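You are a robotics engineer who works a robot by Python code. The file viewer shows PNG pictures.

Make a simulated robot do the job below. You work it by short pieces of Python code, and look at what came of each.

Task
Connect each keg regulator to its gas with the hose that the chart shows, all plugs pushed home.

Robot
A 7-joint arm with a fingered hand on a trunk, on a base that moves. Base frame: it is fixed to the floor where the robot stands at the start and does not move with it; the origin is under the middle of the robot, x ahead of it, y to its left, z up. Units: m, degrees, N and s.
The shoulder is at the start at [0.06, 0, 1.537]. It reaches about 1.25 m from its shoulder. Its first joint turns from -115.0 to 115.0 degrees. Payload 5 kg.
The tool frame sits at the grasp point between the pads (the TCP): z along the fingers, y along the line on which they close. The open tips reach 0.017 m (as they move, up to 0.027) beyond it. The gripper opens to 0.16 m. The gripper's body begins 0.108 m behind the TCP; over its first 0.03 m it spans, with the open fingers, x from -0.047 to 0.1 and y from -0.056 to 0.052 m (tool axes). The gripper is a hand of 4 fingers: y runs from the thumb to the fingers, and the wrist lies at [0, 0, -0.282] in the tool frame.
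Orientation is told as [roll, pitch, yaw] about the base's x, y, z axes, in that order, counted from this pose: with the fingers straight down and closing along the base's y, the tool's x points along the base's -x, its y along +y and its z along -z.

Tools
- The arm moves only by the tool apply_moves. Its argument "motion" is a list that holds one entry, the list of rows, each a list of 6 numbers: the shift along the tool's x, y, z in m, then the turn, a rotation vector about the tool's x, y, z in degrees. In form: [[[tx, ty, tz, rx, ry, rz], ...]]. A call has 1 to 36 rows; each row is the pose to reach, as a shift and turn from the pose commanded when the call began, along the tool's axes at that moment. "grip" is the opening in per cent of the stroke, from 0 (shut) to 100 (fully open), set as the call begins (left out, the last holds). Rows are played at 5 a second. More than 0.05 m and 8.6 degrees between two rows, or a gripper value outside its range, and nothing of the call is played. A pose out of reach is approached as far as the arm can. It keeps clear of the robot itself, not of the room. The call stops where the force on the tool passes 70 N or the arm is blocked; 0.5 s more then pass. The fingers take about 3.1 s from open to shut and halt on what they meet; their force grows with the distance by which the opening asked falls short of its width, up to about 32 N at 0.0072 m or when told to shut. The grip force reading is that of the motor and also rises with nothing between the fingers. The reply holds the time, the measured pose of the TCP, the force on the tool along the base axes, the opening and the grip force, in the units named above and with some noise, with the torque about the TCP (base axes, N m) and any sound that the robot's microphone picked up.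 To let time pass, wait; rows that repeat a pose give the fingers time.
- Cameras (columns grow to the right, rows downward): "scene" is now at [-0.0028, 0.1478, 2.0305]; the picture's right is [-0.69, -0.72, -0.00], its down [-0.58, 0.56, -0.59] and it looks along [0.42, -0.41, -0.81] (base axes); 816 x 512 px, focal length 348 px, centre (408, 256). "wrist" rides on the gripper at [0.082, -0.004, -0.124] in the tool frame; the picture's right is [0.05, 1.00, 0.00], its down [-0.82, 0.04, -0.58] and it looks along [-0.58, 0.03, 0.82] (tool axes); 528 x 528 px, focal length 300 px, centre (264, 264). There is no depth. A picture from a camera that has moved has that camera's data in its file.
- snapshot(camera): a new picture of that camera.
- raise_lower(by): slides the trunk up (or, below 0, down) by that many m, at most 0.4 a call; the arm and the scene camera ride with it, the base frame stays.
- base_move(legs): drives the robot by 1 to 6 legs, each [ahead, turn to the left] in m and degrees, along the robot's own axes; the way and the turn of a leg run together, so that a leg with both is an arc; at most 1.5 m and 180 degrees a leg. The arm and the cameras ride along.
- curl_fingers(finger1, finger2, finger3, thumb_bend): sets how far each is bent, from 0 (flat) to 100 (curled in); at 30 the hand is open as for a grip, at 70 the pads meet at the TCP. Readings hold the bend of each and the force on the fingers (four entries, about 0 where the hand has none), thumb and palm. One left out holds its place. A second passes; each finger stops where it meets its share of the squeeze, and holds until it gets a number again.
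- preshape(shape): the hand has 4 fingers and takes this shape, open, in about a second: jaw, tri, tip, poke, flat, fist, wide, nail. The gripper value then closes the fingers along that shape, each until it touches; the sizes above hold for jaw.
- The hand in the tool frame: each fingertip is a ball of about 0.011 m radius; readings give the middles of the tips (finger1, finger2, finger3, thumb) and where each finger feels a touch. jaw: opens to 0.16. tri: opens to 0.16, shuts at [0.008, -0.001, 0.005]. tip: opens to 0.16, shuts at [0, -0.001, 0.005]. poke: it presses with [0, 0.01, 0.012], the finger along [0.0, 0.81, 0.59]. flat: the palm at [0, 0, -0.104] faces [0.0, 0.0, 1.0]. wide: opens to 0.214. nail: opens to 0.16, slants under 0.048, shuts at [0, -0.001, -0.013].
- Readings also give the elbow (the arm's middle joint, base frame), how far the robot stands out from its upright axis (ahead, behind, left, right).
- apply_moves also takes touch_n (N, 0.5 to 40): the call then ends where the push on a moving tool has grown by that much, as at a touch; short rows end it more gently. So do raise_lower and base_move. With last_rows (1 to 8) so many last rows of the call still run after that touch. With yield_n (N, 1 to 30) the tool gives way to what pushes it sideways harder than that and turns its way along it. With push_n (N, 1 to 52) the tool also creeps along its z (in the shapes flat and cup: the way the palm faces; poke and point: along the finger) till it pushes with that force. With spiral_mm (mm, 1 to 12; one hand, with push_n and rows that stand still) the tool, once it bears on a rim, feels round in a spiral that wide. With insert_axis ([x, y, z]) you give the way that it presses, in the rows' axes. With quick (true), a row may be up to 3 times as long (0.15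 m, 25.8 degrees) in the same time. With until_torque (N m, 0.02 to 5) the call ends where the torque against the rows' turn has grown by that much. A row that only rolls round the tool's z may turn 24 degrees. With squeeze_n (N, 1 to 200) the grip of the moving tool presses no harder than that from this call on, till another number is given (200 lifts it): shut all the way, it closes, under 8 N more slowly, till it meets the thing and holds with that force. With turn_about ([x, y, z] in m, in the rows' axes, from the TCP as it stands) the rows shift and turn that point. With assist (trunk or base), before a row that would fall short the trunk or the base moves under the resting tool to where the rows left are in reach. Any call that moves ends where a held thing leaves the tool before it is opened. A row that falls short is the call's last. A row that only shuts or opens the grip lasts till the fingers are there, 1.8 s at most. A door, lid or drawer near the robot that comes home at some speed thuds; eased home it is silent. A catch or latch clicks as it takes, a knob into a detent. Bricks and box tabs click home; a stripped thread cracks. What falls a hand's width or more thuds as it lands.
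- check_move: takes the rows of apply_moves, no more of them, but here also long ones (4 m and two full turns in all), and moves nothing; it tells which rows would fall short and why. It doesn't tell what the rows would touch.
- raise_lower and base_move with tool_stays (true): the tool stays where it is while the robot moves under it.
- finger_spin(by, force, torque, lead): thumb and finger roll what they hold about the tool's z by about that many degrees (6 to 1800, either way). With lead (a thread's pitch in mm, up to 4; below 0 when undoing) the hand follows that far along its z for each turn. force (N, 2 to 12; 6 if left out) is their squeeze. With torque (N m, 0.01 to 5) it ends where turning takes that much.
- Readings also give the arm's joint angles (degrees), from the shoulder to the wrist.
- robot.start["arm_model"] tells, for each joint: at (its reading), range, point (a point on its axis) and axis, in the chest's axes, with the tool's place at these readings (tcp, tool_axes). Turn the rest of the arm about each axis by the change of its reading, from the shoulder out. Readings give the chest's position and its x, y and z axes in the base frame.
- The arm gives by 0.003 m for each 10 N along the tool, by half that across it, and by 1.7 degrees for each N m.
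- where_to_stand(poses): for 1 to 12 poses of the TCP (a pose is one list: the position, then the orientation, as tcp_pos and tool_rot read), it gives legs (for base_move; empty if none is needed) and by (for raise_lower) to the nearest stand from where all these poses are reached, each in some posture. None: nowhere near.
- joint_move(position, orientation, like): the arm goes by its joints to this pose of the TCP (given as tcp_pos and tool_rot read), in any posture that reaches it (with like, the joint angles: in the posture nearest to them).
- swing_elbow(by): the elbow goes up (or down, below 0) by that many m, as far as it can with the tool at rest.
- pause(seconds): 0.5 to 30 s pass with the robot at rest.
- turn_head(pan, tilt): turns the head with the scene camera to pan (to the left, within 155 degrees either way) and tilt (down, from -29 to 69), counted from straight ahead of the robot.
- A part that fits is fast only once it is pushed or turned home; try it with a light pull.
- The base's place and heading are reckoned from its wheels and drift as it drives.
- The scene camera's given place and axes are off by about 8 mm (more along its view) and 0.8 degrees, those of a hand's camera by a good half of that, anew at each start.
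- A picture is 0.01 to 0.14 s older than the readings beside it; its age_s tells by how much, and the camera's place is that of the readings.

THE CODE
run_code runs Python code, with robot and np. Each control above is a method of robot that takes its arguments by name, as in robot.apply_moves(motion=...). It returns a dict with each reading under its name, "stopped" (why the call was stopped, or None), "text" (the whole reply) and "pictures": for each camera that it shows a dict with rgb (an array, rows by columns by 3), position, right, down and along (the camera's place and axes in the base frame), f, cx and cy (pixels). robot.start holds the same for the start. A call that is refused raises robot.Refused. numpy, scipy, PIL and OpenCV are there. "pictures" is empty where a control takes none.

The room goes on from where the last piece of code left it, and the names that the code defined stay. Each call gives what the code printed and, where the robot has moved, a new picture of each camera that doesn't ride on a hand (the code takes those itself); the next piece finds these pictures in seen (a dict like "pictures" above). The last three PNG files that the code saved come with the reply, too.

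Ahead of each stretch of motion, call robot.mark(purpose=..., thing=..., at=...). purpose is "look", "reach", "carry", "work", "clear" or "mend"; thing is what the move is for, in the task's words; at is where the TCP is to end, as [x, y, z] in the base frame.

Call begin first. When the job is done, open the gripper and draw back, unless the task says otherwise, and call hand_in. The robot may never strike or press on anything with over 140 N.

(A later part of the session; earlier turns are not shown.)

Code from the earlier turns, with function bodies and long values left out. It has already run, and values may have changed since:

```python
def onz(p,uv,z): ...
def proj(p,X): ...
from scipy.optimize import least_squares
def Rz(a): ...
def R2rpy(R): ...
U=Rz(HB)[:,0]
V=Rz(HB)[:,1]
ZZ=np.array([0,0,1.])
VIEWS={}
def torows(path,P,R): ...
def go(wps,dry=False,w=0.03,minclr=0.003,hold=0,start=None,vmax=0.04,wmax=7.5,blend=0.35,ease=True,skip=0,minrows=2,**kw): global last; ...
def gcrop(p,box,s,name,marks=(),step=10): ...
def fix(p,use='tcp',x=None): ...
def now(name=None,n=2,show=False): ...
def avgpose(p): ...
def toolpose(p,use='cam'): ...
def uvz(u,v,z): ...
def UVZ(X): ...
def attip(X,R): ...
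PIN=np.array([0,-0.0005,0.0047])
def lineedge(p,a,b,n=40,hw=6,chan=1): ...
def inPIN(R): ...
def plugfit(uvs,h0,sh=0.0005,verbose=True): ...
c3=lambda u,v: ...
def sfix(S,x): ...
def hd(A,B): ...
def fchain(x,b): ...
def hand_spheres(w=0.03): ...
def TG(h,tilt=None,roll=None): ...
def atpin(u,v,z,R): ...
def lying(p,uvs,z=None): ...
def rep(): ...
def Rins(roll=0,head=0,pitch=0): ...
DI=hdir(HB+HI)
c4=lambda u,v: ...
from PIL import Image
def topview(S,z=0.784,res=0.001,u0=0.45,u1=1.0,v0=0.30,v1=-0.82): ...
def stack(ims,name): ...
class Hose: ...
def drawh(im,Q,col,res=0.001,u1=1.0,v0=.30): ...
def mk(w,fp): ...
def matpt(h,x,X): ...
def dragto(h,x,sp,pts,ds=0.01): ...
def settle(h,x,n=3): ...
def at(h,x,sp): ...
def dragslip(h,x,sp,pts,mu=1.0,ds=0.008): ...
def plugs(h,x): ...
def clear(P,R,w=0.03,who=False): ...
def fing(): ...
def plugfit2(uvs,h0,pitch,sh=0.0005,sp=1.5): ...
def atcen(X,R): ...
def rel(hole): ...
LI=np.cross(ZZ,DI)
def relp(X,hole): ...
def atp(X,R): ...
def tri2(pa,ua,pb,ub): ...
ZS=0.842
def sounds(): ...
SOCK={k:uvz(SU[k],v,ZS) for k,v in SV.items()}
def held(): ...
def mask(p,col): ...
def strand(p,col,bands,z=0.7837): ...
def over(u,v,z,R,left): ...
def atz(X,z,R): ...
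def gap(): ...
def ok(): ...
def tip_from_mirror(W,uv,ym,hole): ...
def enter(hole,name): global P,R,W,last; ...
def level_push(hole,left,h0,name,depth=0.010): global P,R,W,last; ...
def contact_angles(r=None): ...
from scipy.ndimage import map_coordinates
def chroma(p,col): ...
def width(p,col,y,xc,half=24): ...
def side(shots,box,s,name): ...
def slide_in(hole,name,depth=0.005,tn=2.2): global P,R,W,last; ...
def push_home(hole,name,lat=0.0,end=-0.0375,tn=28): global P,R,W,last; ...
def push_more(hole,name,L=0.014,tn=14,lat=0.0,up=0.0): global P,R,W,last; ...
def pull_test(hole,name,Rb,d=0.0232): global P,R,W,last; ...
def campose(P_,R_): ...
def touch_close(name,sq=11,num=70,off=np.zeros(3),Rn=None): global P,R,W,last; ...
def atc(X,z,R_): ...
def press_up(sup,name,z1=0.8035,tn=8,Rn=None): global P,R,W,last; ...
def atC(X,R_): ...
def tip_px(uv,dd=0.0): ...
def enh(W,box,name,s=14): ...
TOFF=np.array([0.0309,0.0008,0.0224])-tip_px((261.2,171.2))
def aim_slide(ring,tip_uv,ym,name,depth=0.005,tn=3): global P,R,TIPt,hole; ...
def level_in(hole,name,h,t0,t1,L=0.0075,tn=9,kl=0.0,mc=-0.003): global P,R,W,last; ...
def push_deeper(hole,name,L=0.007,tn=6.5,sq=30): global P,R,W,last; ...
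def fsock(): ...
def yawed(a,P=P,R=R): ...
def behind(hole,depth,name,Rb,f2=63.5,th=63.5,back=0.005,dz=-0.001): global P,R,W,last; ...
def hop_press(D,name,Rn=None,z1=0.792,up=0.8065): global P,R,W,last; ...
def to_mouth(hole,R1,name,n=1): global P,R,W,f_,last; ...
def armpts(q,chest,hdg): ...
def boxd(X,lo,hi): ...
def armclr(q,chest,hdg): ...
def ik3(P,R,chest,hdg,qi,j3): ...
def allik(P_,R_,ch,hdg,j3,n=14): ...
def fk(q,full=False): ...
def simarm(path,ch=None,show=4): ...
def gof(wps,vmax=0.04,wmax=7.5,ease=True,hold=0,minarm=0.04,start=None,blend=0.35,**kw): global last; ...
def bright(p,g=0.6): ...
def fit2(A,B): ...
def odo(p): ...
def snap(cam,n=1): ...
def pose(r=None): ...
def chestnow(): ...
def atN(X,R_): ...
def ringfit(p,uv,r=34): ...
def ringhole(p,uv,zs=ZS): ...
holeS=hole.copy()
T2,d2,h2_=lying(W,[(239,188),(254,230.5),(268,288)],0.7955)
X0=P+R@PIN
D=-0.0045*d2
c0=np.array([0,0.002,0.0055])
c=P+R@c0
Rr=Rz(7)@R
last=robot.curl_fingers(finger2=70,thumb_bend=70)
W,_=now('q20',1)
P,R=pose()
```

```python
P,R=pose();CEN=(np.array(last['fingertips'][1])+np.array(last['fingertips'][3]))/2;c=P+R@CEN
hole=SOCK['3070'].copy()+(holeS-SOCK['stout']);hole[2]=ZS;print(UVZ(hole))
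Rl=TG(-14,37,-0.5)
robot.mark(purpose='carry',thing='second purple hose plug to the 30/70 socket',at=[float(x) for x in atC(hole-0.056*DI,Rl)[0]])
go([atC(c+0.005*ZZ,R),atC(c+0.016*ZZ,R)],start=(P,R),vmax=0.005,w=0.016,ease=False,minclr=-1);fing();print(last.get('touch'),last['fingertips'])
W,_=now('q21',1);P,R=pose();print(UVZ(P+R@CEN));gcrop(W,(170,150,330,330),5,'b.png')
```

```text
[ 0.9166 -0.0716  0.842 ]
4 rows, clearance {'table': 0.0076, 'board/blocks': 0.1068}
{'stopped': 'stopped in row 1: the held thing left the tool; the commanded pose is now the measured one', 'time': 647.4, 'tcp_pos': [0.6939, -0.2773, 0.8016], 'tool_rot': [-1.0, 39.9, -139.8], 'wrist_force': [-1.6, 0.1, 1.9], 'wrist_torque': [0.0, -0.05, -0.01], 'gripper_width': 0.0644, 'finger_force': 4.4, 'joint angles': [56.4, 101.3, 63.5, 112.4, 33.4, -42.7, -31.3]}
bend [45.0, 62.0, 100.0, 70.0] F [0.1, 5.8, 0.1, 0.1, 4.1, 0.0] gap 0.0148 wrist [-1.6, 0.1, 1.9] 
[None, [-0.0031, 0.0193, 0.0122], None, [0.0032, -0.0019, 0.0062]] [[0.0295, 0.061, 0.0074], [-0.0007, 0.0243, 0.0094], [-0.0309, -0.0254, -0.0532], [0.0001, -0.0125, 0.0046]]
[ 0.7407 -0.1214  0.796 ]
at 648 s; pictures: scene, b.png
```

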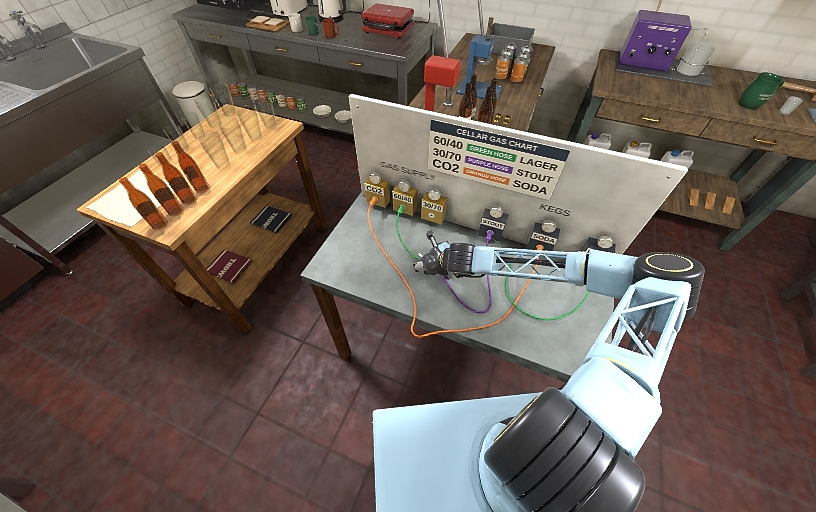

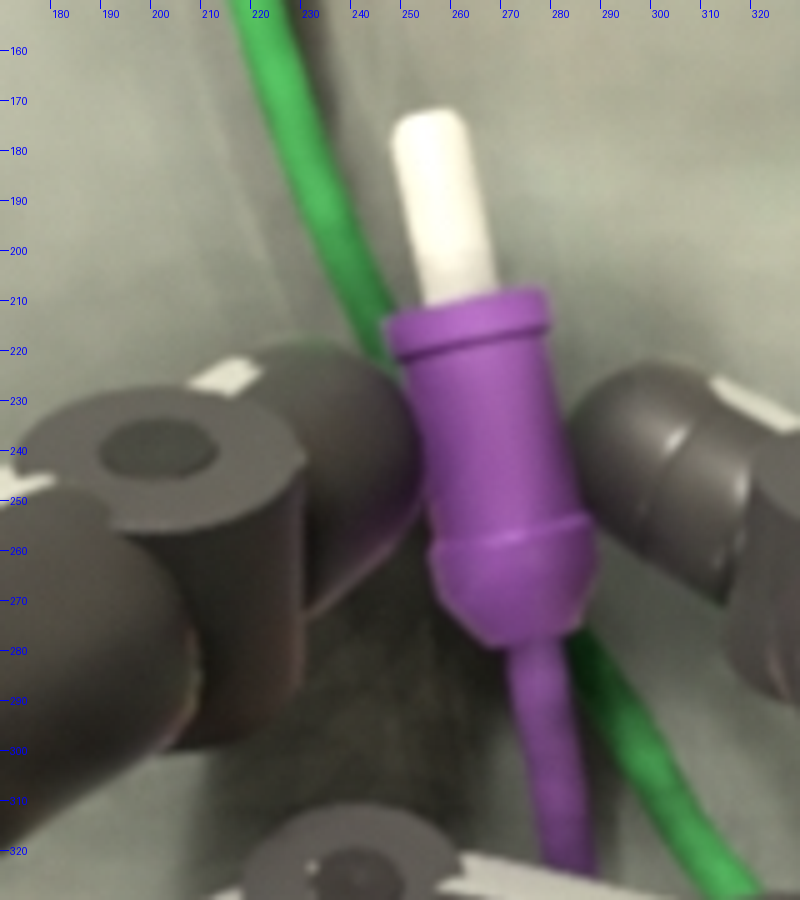

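```python
P,R=pose()
last=robot.apply_moves(motion=[torows([(P+z*ZZ,R) for z in (0.003,0.008,0.014)],P,R)]);print(last['stopped']);fing();print(last.get('touch'),last['fingertips'])
if min(last['finger forces'][1],last['finger forces'][4])<5.5 and gap()<0.017:
    last=robot.curl_fingers(finger2=70,thumb_bend=70.8);fing();print(last.get('touch'),last['fingertips'])
W,_=now('q22',1);P,R=pose();print(UVZ(P+R@CEN));gcrop(W,(170,150,330,330),5,'b.png')
```

```text
None
bend [45.0, 62.0, 100.0, 68.0] F [0.0, 1.7, 0.0, 0.0, 1.6, 0.1] gap 0.0157 wrist [0.5, -0.5, 0.6] 
[None, [-0.0019, 0.0146, 0.0082], None, [0.0032, -0.0047, 0.0052]] [[0.0295, 0.061, 0.0074], [0.0001, 0.0236, 0.0109], [-0.0309, -0.0254, -0.0532], [-0.0005, -0.0141, 0.0029]]
bend [45.0, 62.0, 100.0, 70.0] F [0.0, 5.2, 0.0, 0.0, 4.9, 0.0] gap 0.015 wrist [0.6, -0.5, -0.8] 
[None, [-0.0011, 0.0166, 0.009], None, [0.0022, -0.0023, 0.007]] [[0.0295, 0.061, 0.0074], [0.0006, 0.0241, 0.0112], [-0.0309, -0.0254, -0.0532], [0.0, -0.0129, 0.0066]]
[ 0.7396 -0.1206  0.8069]
at 650 s; pictures: scene, b.png
```

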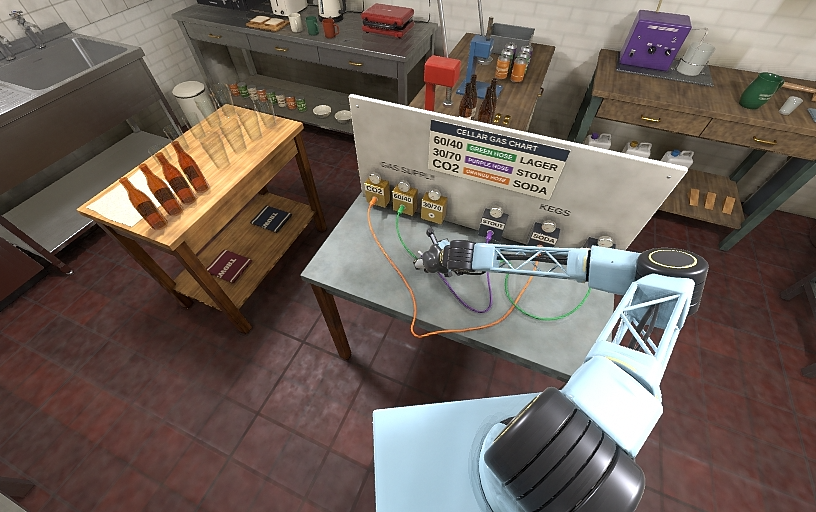

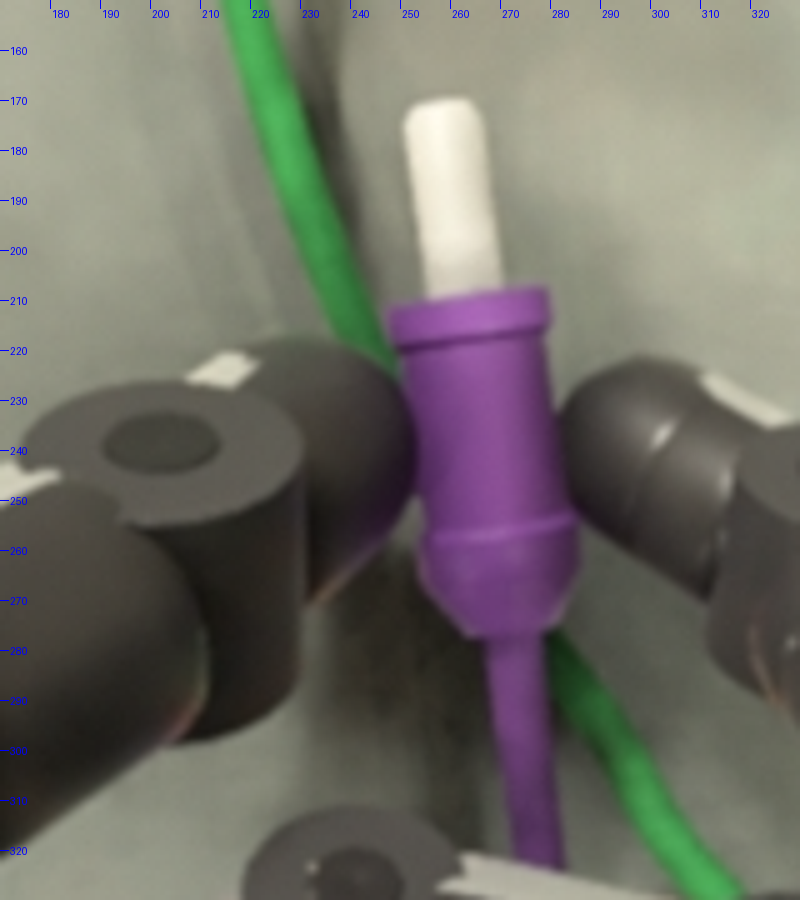

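```python
P,R=pose();CEN=(np.array(last['fingertips'][1])+np.array(last['fingertips'][3]))/2
Rl=TG(-10,37,-0.5)
wps=[atC(uvz(0.762,-0.102,0.836),TG(38,40,-1)),atC(uvz(0.81,-0.077,0.846),TG(5,38,-1)),atC(hole-0.056*DI-0.002*ZZ,Rl)]
path=go(wps,start=(P,R),vmax=0.015,wmax=5.5,w=0.016,dry=True);simarm(path,show=5)
go(wps,start=(P,R),vmax=0.015,wmax=5.5,w=0.016);fing();print(last.get('touch'),last['fingertips'])
W,_=now('q23',2,True);S=snap('scene',1);topview(S).save('t.png');gcrop(W,(205,90,325,300),5,'a.png')
P,R=pose();print(relp(P+R@CEN,hole))
```

```text
15 rows, clearance {'table': 0.0195, 'board/blocks': 0.0304}
every row is in reach
fingertips at the last pose, as now bent (base frame): [[0.83, -0.32, 0.862], [0.825, -0.277, 0.841], [0.786, -0.208, 0.874], [0.836, -0.242, 0.845]]
0 [ 56. 101.  65. 113.  34. -46. -29.] 0.0 -0.005 [ 0.61 -0.7   1.19]
5 [ 48. 106.  74. 110.  30. -69.  -9.] 0.0 0.024 [ 0.62 -0.63  1.15]
10 [ 38. 108.  81.  98.  32. -85.   5.] 0.0 0.03 [ 0.62 -0.54  1.14]
14 [ 32. 109.  84.  87.  34. -89.   9.] 0.0 0.026 [ 0.62 -0.49  1.13]
15 rows, clearance {'table': 0.0195, 'board/blocks': 0.0304}
{'stopped': None, 'time': 653.1, 'tcp_pos': [0.8268, -0.2527, 0.8501], 'tool_rot': [-0.7, 37.0, 156.6], 'wrist_force': [0.0, -0.5, -0.7], 'wrist_torque': [-0.02, -0.02, -0.01], 'gripper_width': 0.064, 'finger_force': 5.5, 'joint angles': [32.2, 106.7, 82.2, 88.0, 36.7, -87.6, 11.2]}
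bend [45.0, 62.0, 100.0, 70.0] F [0.0, 5.6, 0.1, 0.0, 5.3, 0.1] gap 0.0136 wrist [0.0, -0.5, -0.7] 
[None, [-0.0015, 0.0162, 0.01], None, [0.0025, -0.0013, 0.007]] [[0.0295, 0.061, 0.0074], [0.0006, 0.0241, 0.0112], [-0.0309, -0.0254, -0.0532], [-0.0003, -0.0115, 0.0047]]
[-0.056  -0.0008  0.0011]
at 655 s; pictures: scene, w.png, t.png, a.png
```

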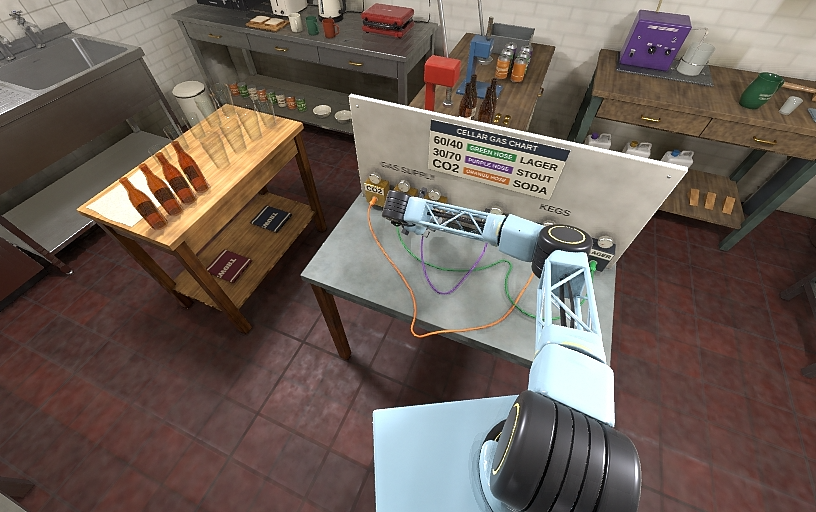

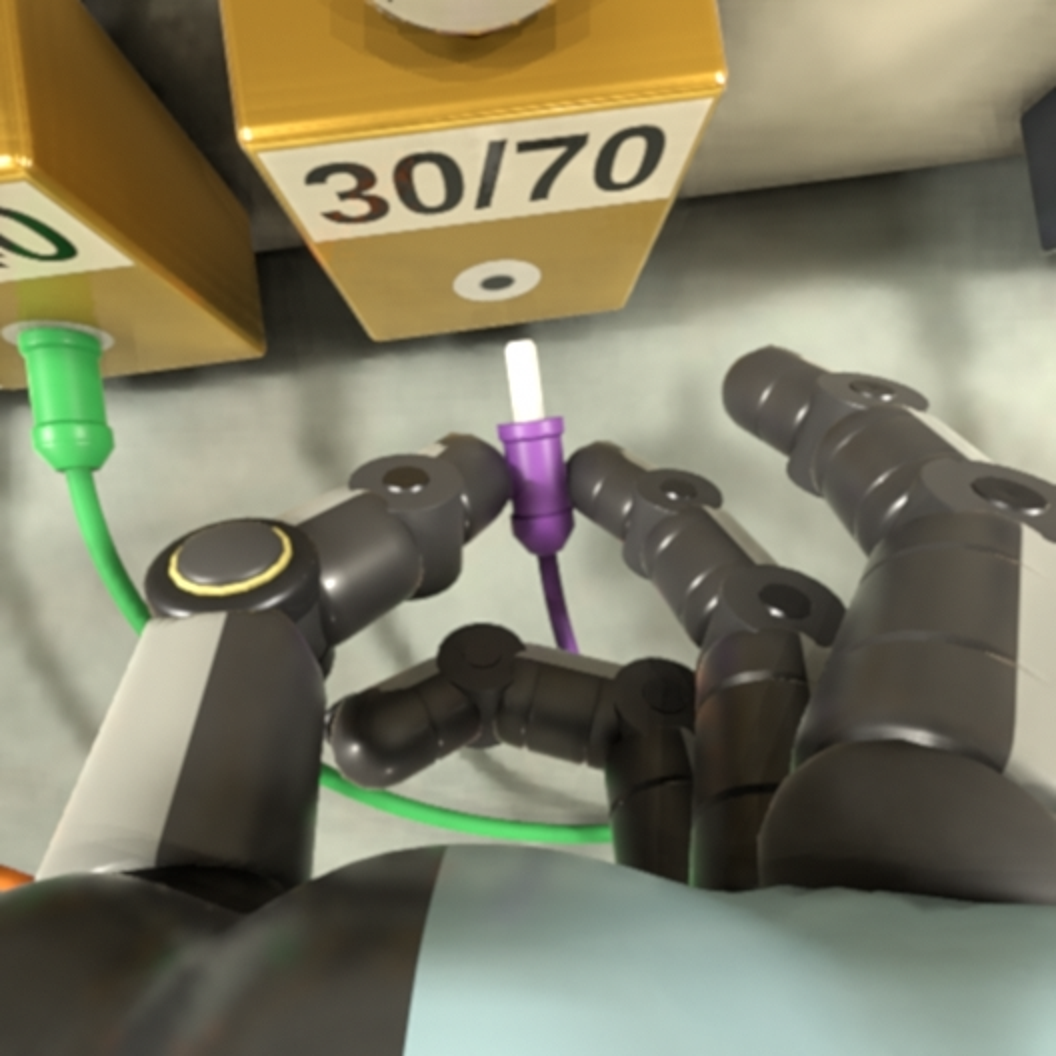

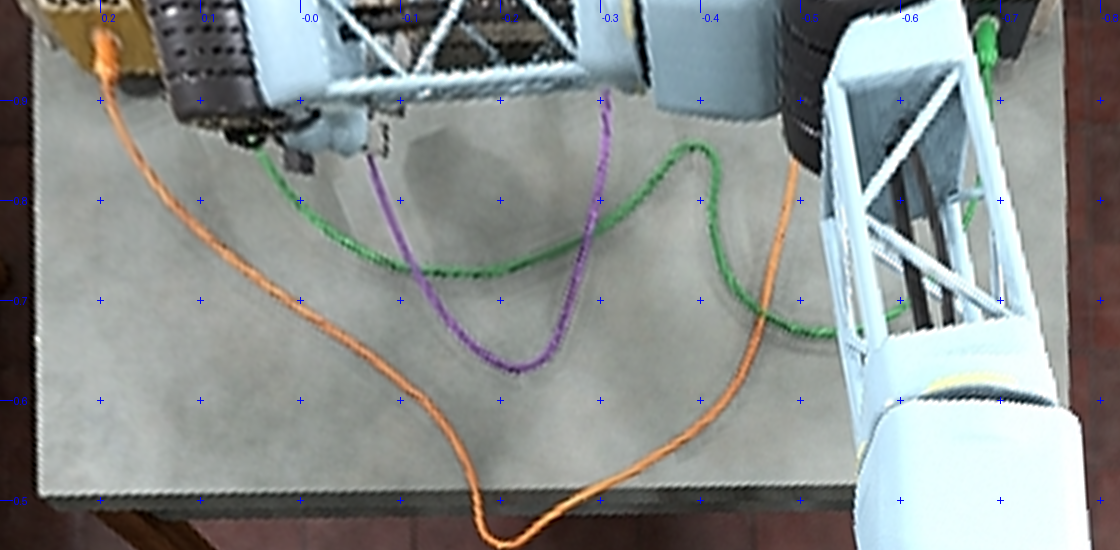

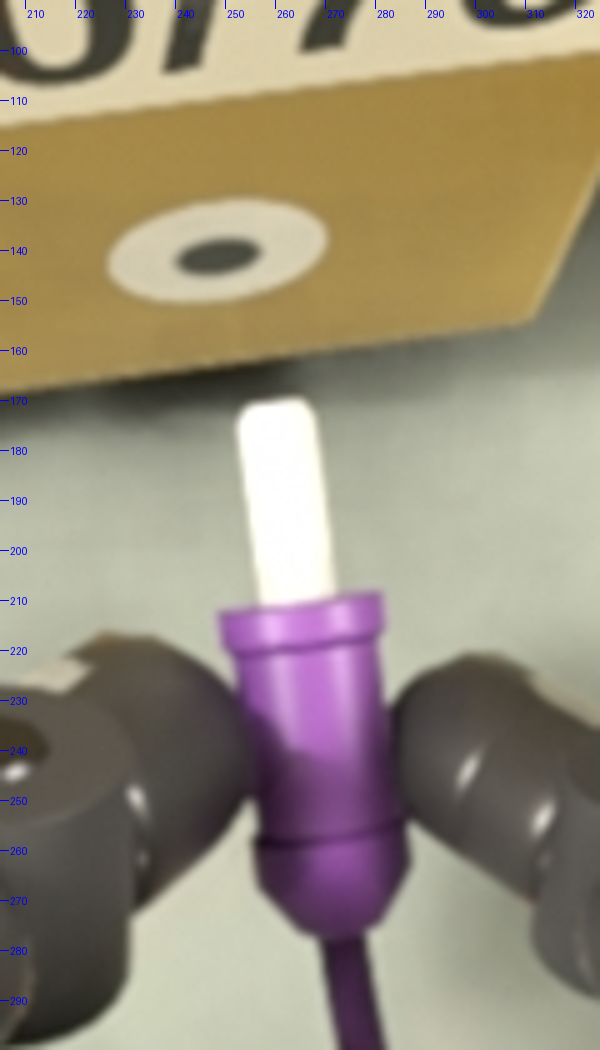

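```python
f_=fix(W,'avg');P,R=pose()
h2,cpx,w_,hh,dz=ringhole(W,(248.5,140.5));print(relp(h2,hole),cpx,w_,hh);hole=h2
TIPt=tip_px((259.8,169.8),-0.0005)+TOFF;print(TIPt,relp(P+R@TIPt,hole),relp(P+R@PIN,hole))
to_mouth(hole,TG(-10,33,-0.5),'q24',2)
q=dict(W);b=W['rgb'].astype(float);m=np.median(b[146:152,290:305].reshape(-1,3),0);q['rgb']=np.clip((b-m)*4+90,0,255).astype(np.uint8);gcrop(q,(235,130,295,185),14,'b.png',step=5)
```

```text
[-0.0029  0.0012  0.    ] [248.6138 141.0053] 0.023492805990866172 0.023971917549304278
[0.0316 0.0001 0.0223] [-0.0196 -0.0029  0.0093] [-0.0547  0.0045  0.0044]
4 rows, clearance {'table': 0.0453, 'board/blocks': 0.0157}
{'stopped': None, 'time': 657.8, 'tcp_pos': [0.8442, -0.2528, 0.843], 'tool_rot': [-0.4, 33.3, 156.4], 'wrist_force': [0.1, 0.2, -1.1], 'wrist_torque': [-0.01, -0.01, 0.01], 'gripper_width': 0.064, 'finger_force': 5.1, 'joint angles': [31.3, 106.8, 83.8, 83.4, 40.5, -85.4, 7.8]}
bend [45.0, 62.0, 100.0, 70.0] F [0.0, 4.8, 0.0, 0.0, 4.8, 0.1] gap 0.0136 wrist [0.1, 0.2, -1.1] 
tip [-0.0026  0.0005 -0.0003] pinch [-0.0379  0.008  -0.0029]
at 659 s; pictures: scene, a.png, b.png
```

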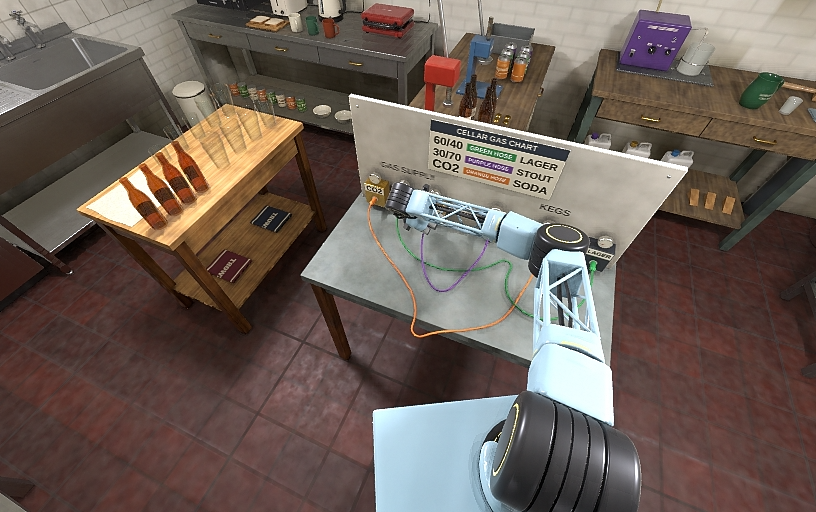

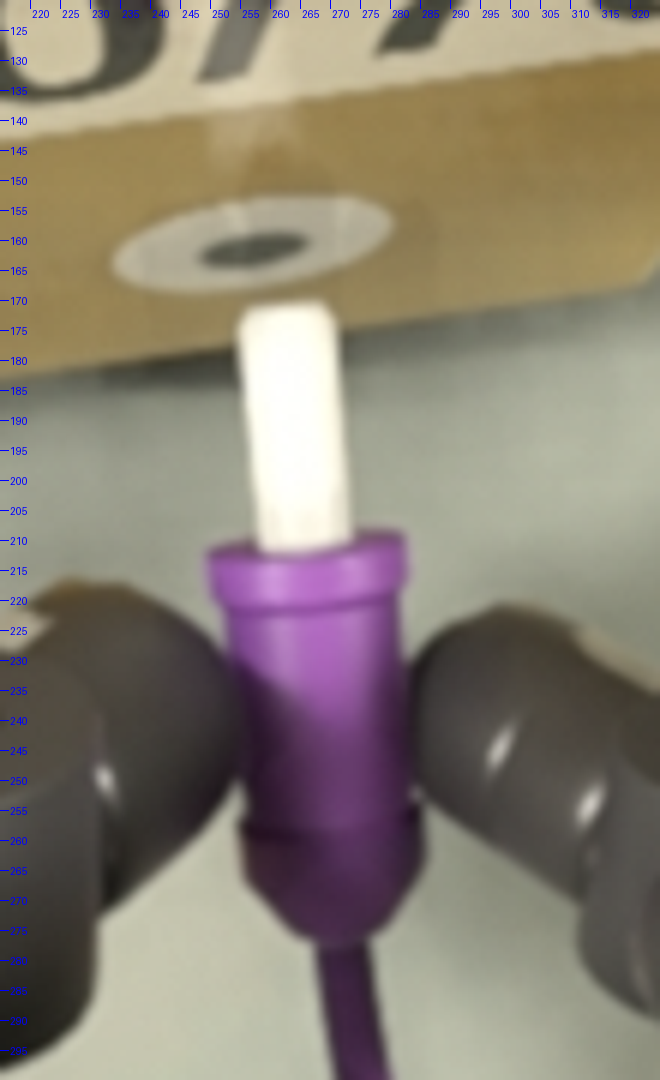

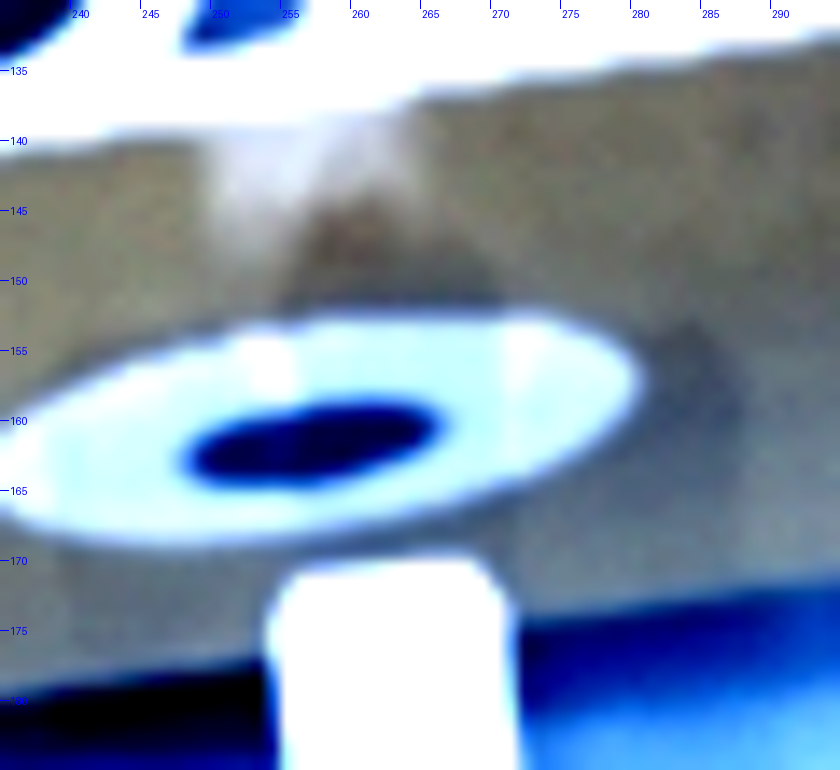

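```python
h2=onz(f_,(257.2,161.0),ZS);print(relp(h2,hole))
for ym in (145,147.5,150):print(ym,relp(tip_from_mirror(W,(262.6,170.3),ym,h2),h2))
for dd in (0,-0.002,-0.004,-0.006):print(dd,relp(P+R@(tip_px((262.6,170.3),dd)+TOFF),h2))
for t in (29,27,25,23):
    TT=tip_px((262.6,170.3),-0.004)+TOFF;R_=TG(-8,t,-0.5)
    print(t,[round(clear(hole+s*DI-R_@TT,R_,0.016)['board/blocks'],4) for s in (-0.004,0.005,0.013)])
gcrop(VIEWS['o18'],(215,120,325,300),6,'a.png',step=5)
```

```text
[0.0021 0.0003 0.    ]
145 [-0.0061 -0.0018  0.0044]
147.5 [-0.0056 -0.0019  0.0024]
150 [-0.005  -0.002   0.0004]
0 [-0.005  -0.0013 -0.0008]
-0.002 [-0.0056 -0.0011  0.0013]
-0.004 [-0.0061 -0.001   0.0033]
-0.006 [-0.0067 -0.0009  0.0053]
29 [0.012, 0.006, 0.0033]
27 [0.0119, 0.0059, 0.0033]
25 [0.0118, 0.0058, 0.0033]
23 [0.0116, 0.0058, 0.0033]
at 659 s; pictures: a.png
```

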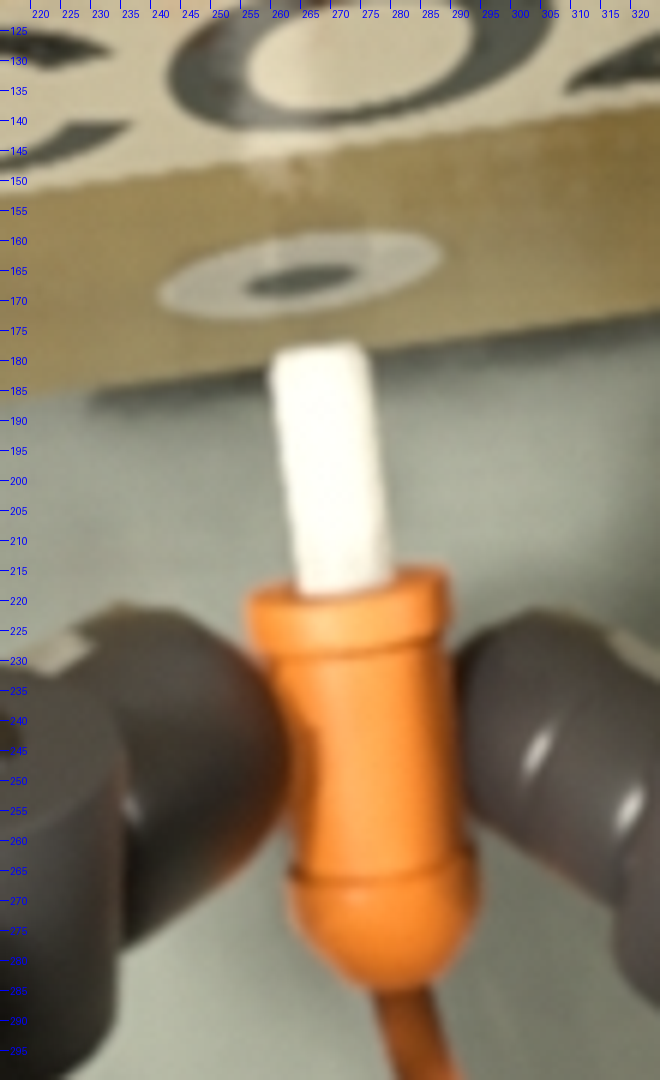

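```python
hole=(hole+h2)/2
tip=h2-0.0055*DI-0.0014*LI+0.0005*ZZ;TIPt=R.T@(tip-P)
R1=TG(-7.8,26.5,-0.5)
go([attip(h2-0.004*DI,R1)],start=(P,R),vmax=0.005,wmax=2.5,w=0.016,minclr=-0.002,ease=False);fing()
P,R=pose();print('tip',relp(P+R@TIPt,hole),'pinch',relp(P+R@PIN,hole))
W,st=now('q25',2);f_=fix(W,'avg')
gcrop(W,(215,120,325,300),6,'a.png',step=5)
q=dict(W);b=W['rgb'].astype(float);m=np.median(b[150:156,290:305].reshape(-1,3),0);q['rgb']=np.clip((b-m)*4+90,0,255).astype(np.uint8);gcrop(q,(235,130,295,185),14,'b.png',step=5)
```

```text
3 rows, clearance {'table': 0.0461, 'board/blocks': 0.01}
{'stopped': None, 'time': 663.0, 'tcp_pos': [0.8445, -0.2529, 0.8468], 'tool_rot': [-0.9, 26.6, 159.0], 'wrist_force': [0.0, 0.4, 0.3], 'wrist_torque': [0.01, -0.04, 0.0], 'gripper_width': 0.064, 'finger_force': 4.9, 'joint angles': [32.4, 106.4, 86.4, 81.8, 47.4, -83.3, 1.1]}
bend [45.0, 62.0, 100.0, 70.0] F [0.0, 5.0, 0.1, 0.0, 4.7, 0.0] gap 0.0136 wrist [0.0, 0.4, 0.3] 
tip [-0.0041  0.0007 -0.0002] pinch [-0.0391  0.0081  0.0006]
at 664 s; pictures: scene, a.png, b.png
```

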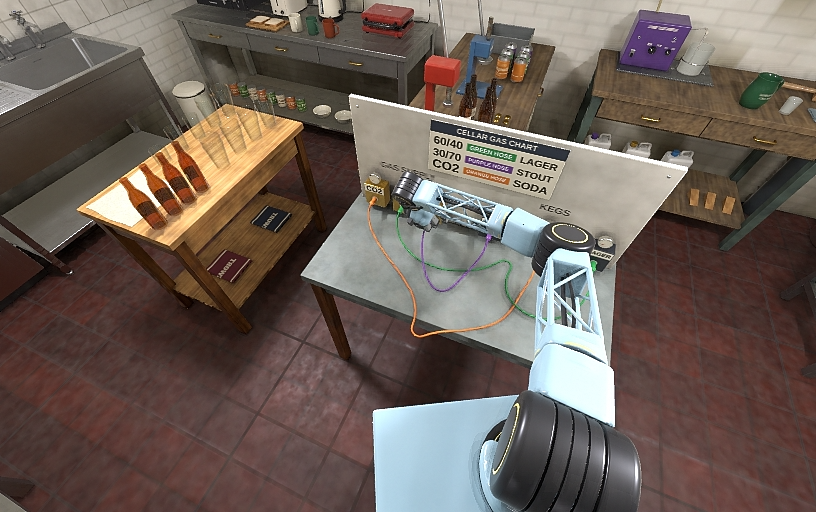

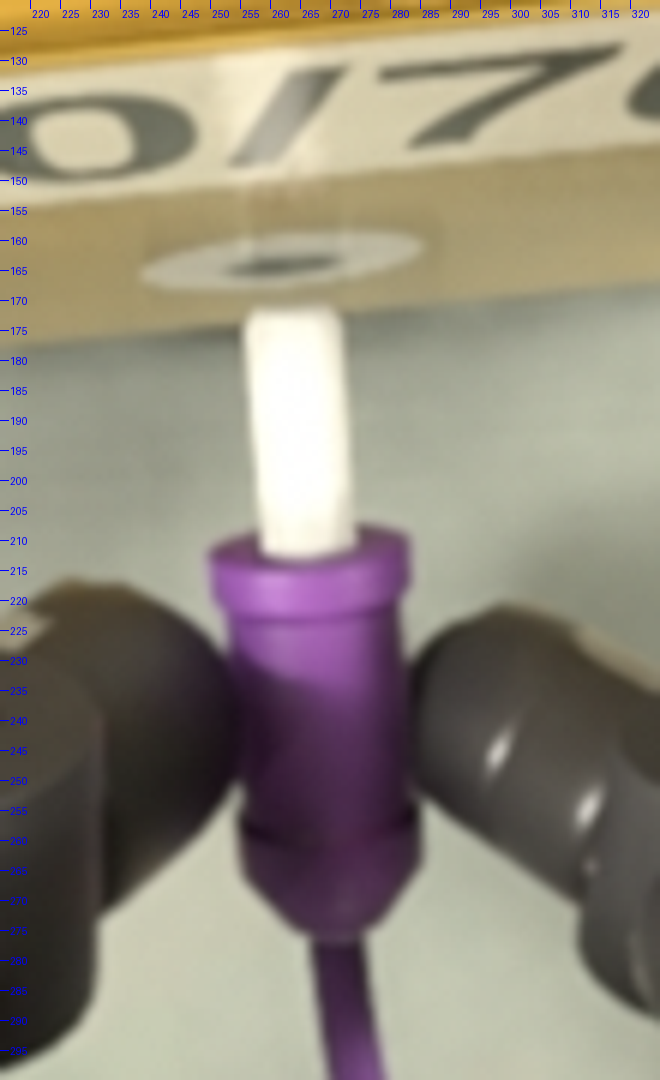

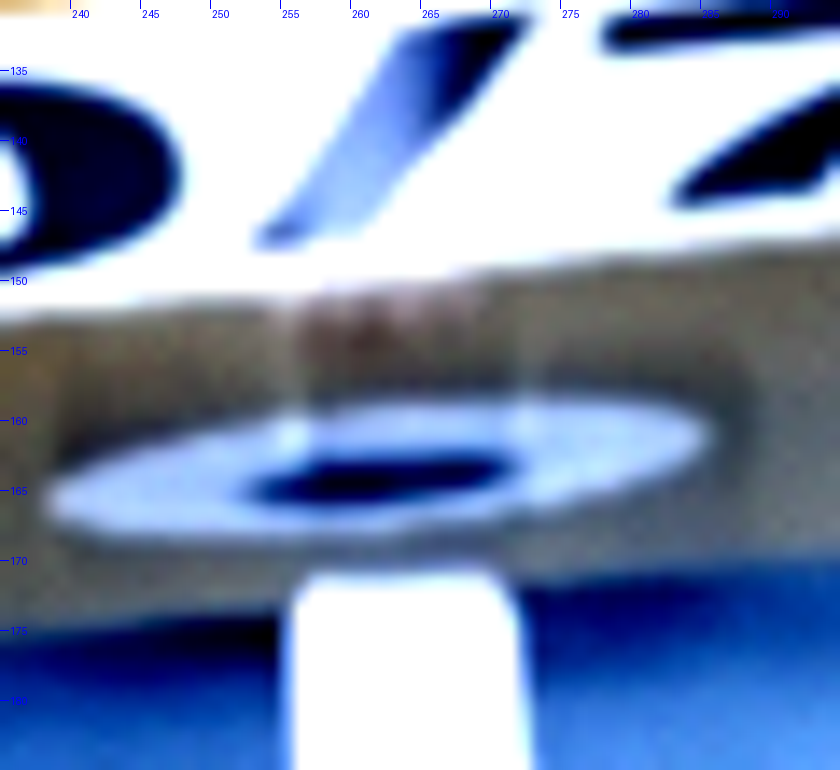

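```python
def tipfit(p,ring,ytip,ym,pitch,xt,r=0.0034):
    f=fix(p,'avg');h=onz(f,ring,ZS);a=np.cos(np.radians(pitch))*DI+np.sin(np.radians(pitch))*ZZ;up=np.cross(a,LI)
    def res(x):
        c=h+x[0]*DI+x[1]*LI+x[2]*ZZ;pts=[c+r*up,c-r*up]
        y1=min(proj(f,X)[1] for X in pts);y2=max(proj(f,X-2*((X-h)@DI)*DI)[1] for X in pts)
        return [y1-ytip,y2-ym,proj(f,c)[0]-xt]
    x=least_squares(res,[-0.004,0,0],x_scale=1e-3).x;c=h+x[0]*DI+x[1]*LI+x[2]*ZZ
    return np.round(x,4),round(((c-f['position'])@f['along'])-0.1514,4)
def pinw(p,y0,y1,xc):
    g=p['rgb'].astype(float)[...,2];out=[]
    for y in range(y0,y1):
        xs=np.arange(xc-14,xc+14,0.05);v=map_coordinates(g,[np.full_like(xs,y),xs-.5],order=1)
        l=v[:20].mean();r_=v[-20:].mean();m=v[200:360].mean()
        a=xs[np.argmax(v>(l+m)/2)];b=xs[len(xs)-1-np.argmax(v[::-1]>(r_+m)/2)];out.append(b-a)
    return round(float(np.median(out)),2)
print('stout q3',tipfit(VIEWS['q3'],(259.7,166),172.3,156.3,0,263),pinw(VIEWS['q3'],186,196,265))
print('co2 o18',tipfit(VIEWS['o18'],(265.1,166.7),177.3,151.3,12,268.2),pinw(VIEWS['o18'],186,196,269))
for ym in (146,147.5,149):print('q24',ym,tipfit(VIEWS['q24'],(257.2,161),170.3,ym,13,262.6),pinw(VIEWS['q24'],186,196,264))
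for ym in (151,152.5,154):print('q25',ym,tipfit(W,(262,163.6),171,ym,11,263.8),pinw(W,186,196,264))
h2=onz(f_,(262,163.6),ZS);print(relp(h2,hole))
for dd in (-0.002,-0.004,-0.006):print(dd,relp(P+R@(tip_px((263.8,171),dd)+TOFF),h2))
```

```text
stout q3 (array([-0.0052, -0.0009,  0.0026]), np.float64(0.0007)) 15.28
co2 o18 (array([-0.007 , -0.0003,  0.0072]), np.float64(-0.0105)) 15.55
q24 146 (array([-0.0069, -0.0016,  0.0066]), np.float64(-0.0073)) 15.2
q24 147.5 (array([-0.0065, -0.0017,  0.0054]), np.float64(-0.0062)) 15.2
q24 149 (array([-0.0062, -0.0018,  0.0042]), np.float64(-0.005)) 15.2
q25 151 (array([-0.0052, -0.0003,  0.0099]), np.float64(-0.0111)) 15.38
q25 152.5 (array([-0.005 , -0.0004,  0.008 ]), np.float64(-0.0093)) 15.38
q25 154 (array([-0.0047, -0.0004,  0.006 ]), np.float64(-0.0074)) 15.38
[-0.0006 -0.0003  0.    ]
-0.002 [-0.0039  0.0006  0.0007]
-0.004 [-0.0042  0.0007  0.0027]
-0.006 [-0.0045  0.0007  0.0048]
at 664 s; pictures: none, as the robot has not moved
```

```python
for a,b,ring,tuv,ym in (('o18','o19',(265.1,166.7),(268.2,177.3),151.3),('q3','q4',(259.7,166),(263,172.3),156.3)):
    pa,pb=VIEWS[a],VIEWS[b];Pa,Ra=toolpose(pa,'avg');Pb,Rb=toolpose(pb,'avg');ha=onz(fix(pa,'avg'),ring,ZS)
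    print(a,'hand dz',round((Pb-Pa)[2],4),'mirror',relp(tip_from_mirror(pa,tuv,ym,ha),ha),'pinch z',relp(Pa+Ra@PIN,ha),relp(Pb+Rb@PIN,ha),R2rpy(Ra))
print('now',relp(tip_from_mirror(W,(263.8,171),152.5,h2),h2),relp(P+R@PIN,h2))
ims=[Image.fromarray(VIEWS[k]['rgb']).crop((235,140,305,290)).resize((420,900),Image.BICUBIC) for k in ('o18','o19','o20','q25')]
M=Image.new('RGB',(1680,900))
for i,im in enumerate(ims):M.paste(im,(420*i,0))
M.save('a.png')
```

```text
o18 hand dz -0.0016 mirror [-0.0062 -0.0005  0.004 ] pinch z [-0.0361  0.0113 -0.0051] [-0.0268  0.0116 -0.0067] [ -0.8037  32.0555 157.43  ]
q3 hand dz 0.0003 mirror [-0.0041 -0.001   0.0022] pinch z [-0.0387  0.0095  0.0004] [-0.0315  0.0124  0.0008] [ -0.3931  34.4541 157.0275]
now [-0.0043 -0.0005  0.0046] [-0.0385  0.0084  0.0006]
at 664 s; pictures: a.png
```

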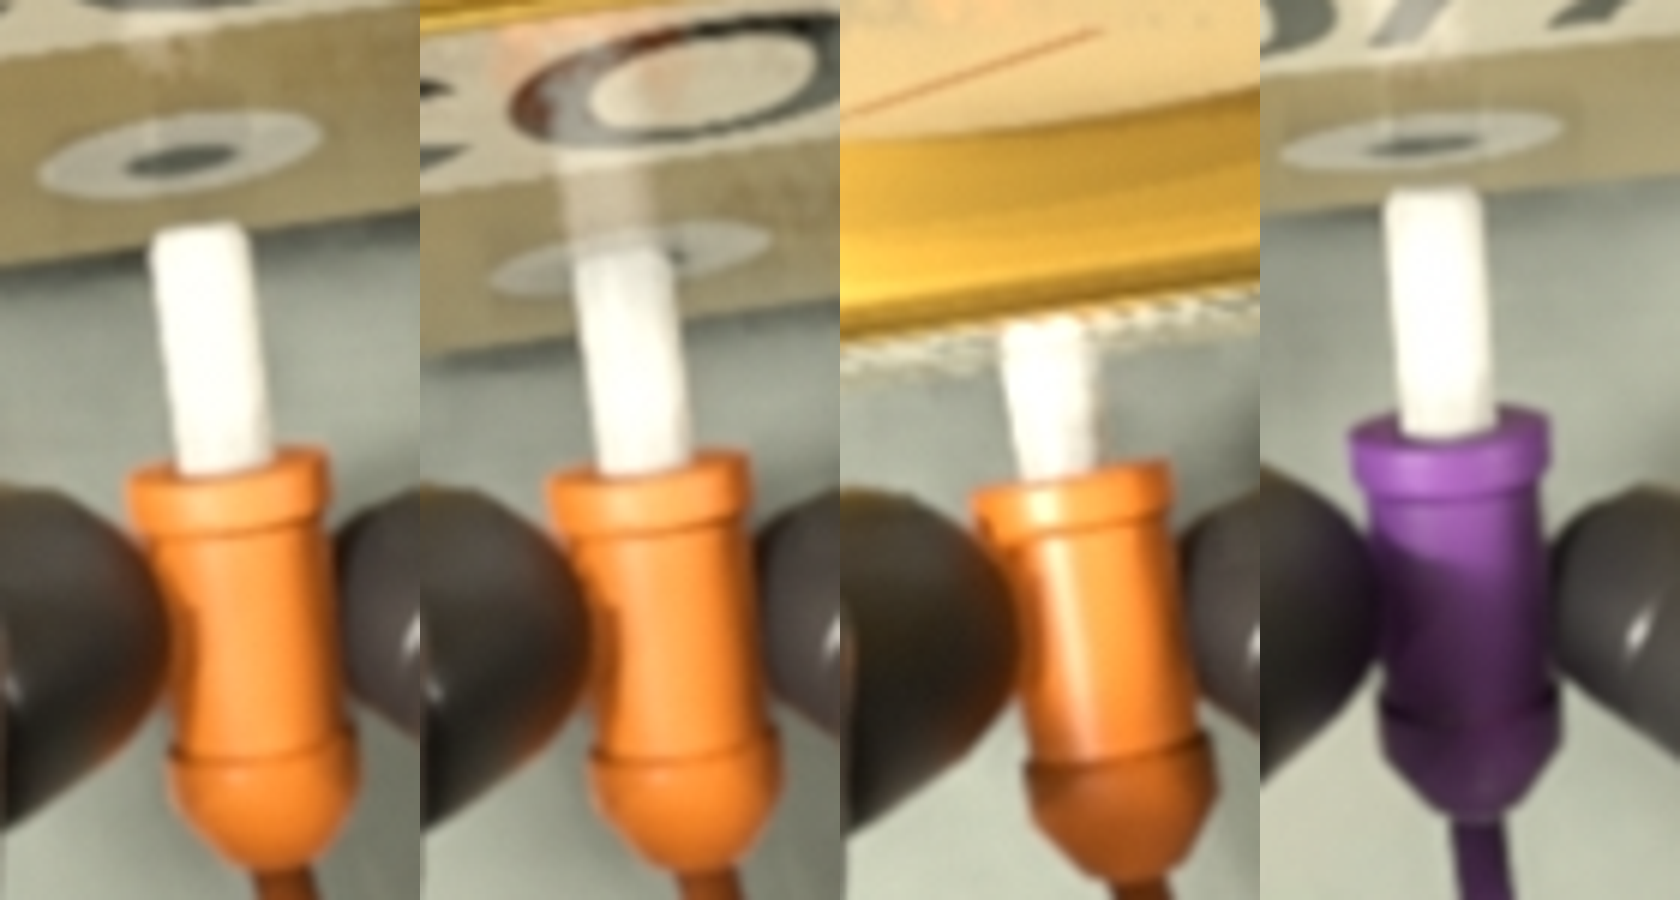

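```python
hole=h2
tip=hole-0.0043*DI-0.0001*LI+0.0036*ZZ;TIPt=R.T@(tip-P)
robot.mark(purpose='work',thing='purple plug into the 30/70 socket',at=[float(x) for x in P+0.009*DI-0.0036*ZZ])
path=[(P-0.0036*ZZ+s*DI,R) for s in (0.0005,0.0018,0.0031,0.0044,0.0057,0.007,0.0083)]
last=robot.apply_moves(motion=[torows(path,P,R)],touch_n=2.5);print(last['stopped']);fing()
P,R=pose();print('tip',relp(P+R@TIPt,hole),'pinch',relp(P+R@PIN,hole),fsock())
W,_=now('q26',1);gcrop(W,(215,120,325,300),6,'a.png',step=5)
```

```text
None
bend [45.0, 62.0, 100.0, 70.0] F [0.1, 4.9, 0.0, 0.1, 4.5, 0.1] gap 0.0136 wrist [0.4, -0.5, -0.7] 
tip [ 0.0034 -0.0002  0.0002] pinch [-0.0308  0.0083 -0.0028] [ 0.5 -0.4 -0.7]
at 667 s; pictures: scene, a.png
```

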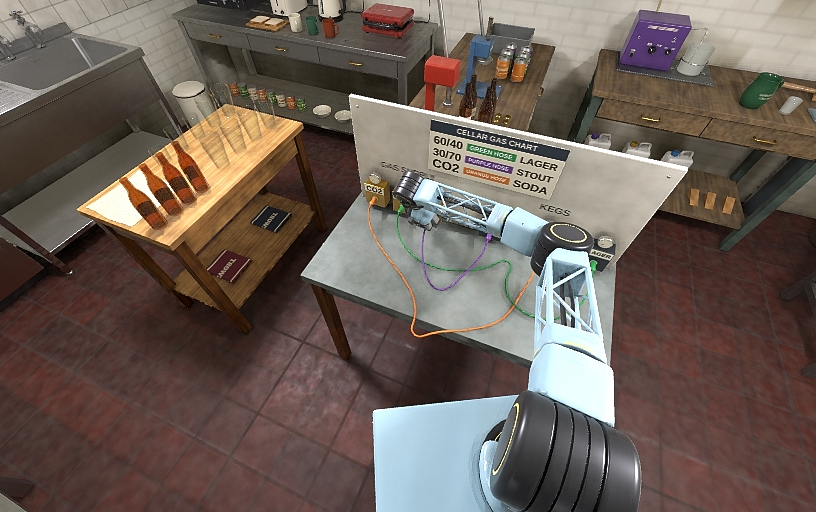

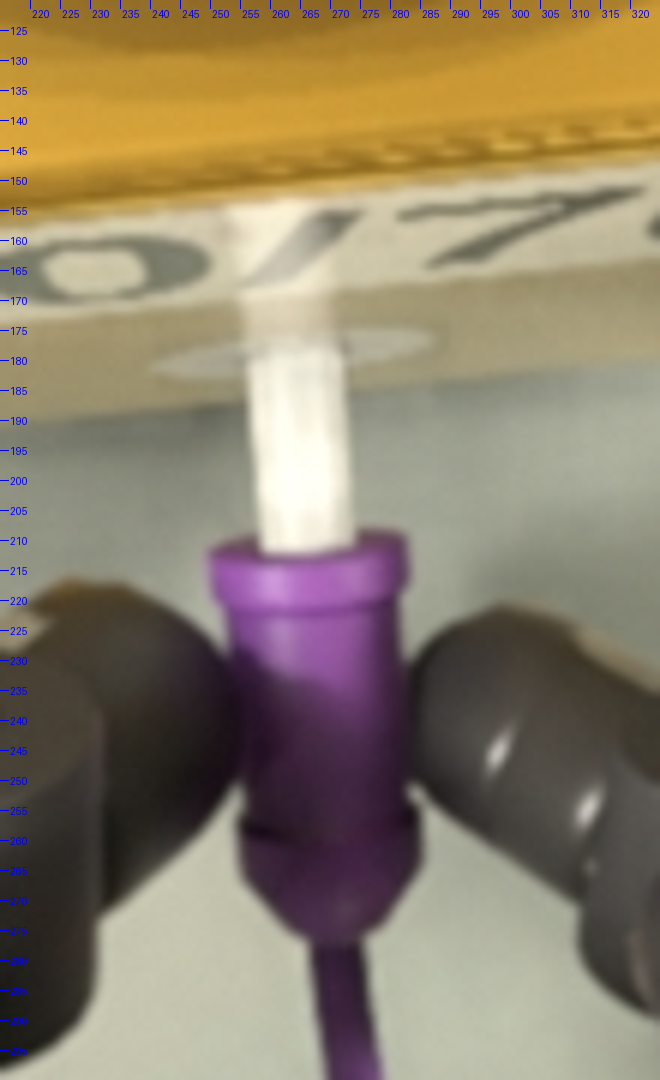

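```python
P,R=pose()
st=[(0.001,0.0018),(0.002,0.0036),(0.0033,0.005)]+[(s,0.0054) for s in np.arange(0.0047,0.0136,0.0014)]
path=[(P+s*DI+z*ZZ,R) for s,z in st]
print(clear(*path[-1],0.016,True));assert clear(*path[-1],0.016)['board/blocks']>-0.003
robot.mark(purpose='work',thing='purple plug into the 30/70 socket',at=[float(x) for x in path[-1][0]])
last=robot.apply_moves(motion=[torows(path,P,R)],touch_n=7);print(last['stopped'],sounds());fing();print(last.get('touch'))
P,R=pose();print('pinch',relp(P+R@PIN,hole),fsock())
W,_=now('q27',1,True);gcrop(W,(200,130,320,310),5,'b.png')
```

```text
nearest (array([0.03  , 0.0585, 0.0109]), 0.012) [ 0.9179 -0.125   0.8517]
{'table': 0.050168885914347885, 'board/blocks': 0.002277026569502478}
None []
bend [45.0, 62.0, 100.0, 70.0] F [0.1, 4.3, 0.0, 0.0, 3.9, 0.0] gap 0.0125 wrist [-4.5, -0.2, -1.6] 
[None, [-0.0007, 0.0164, 0.0095], None, [0.0013, -0.0011, 0.0067]]
pinch [-0.0179  0.0074  0.0036] [-4.4 -1.  -1.6]
at 670 s; pictures: scene, w.png, b.png
```

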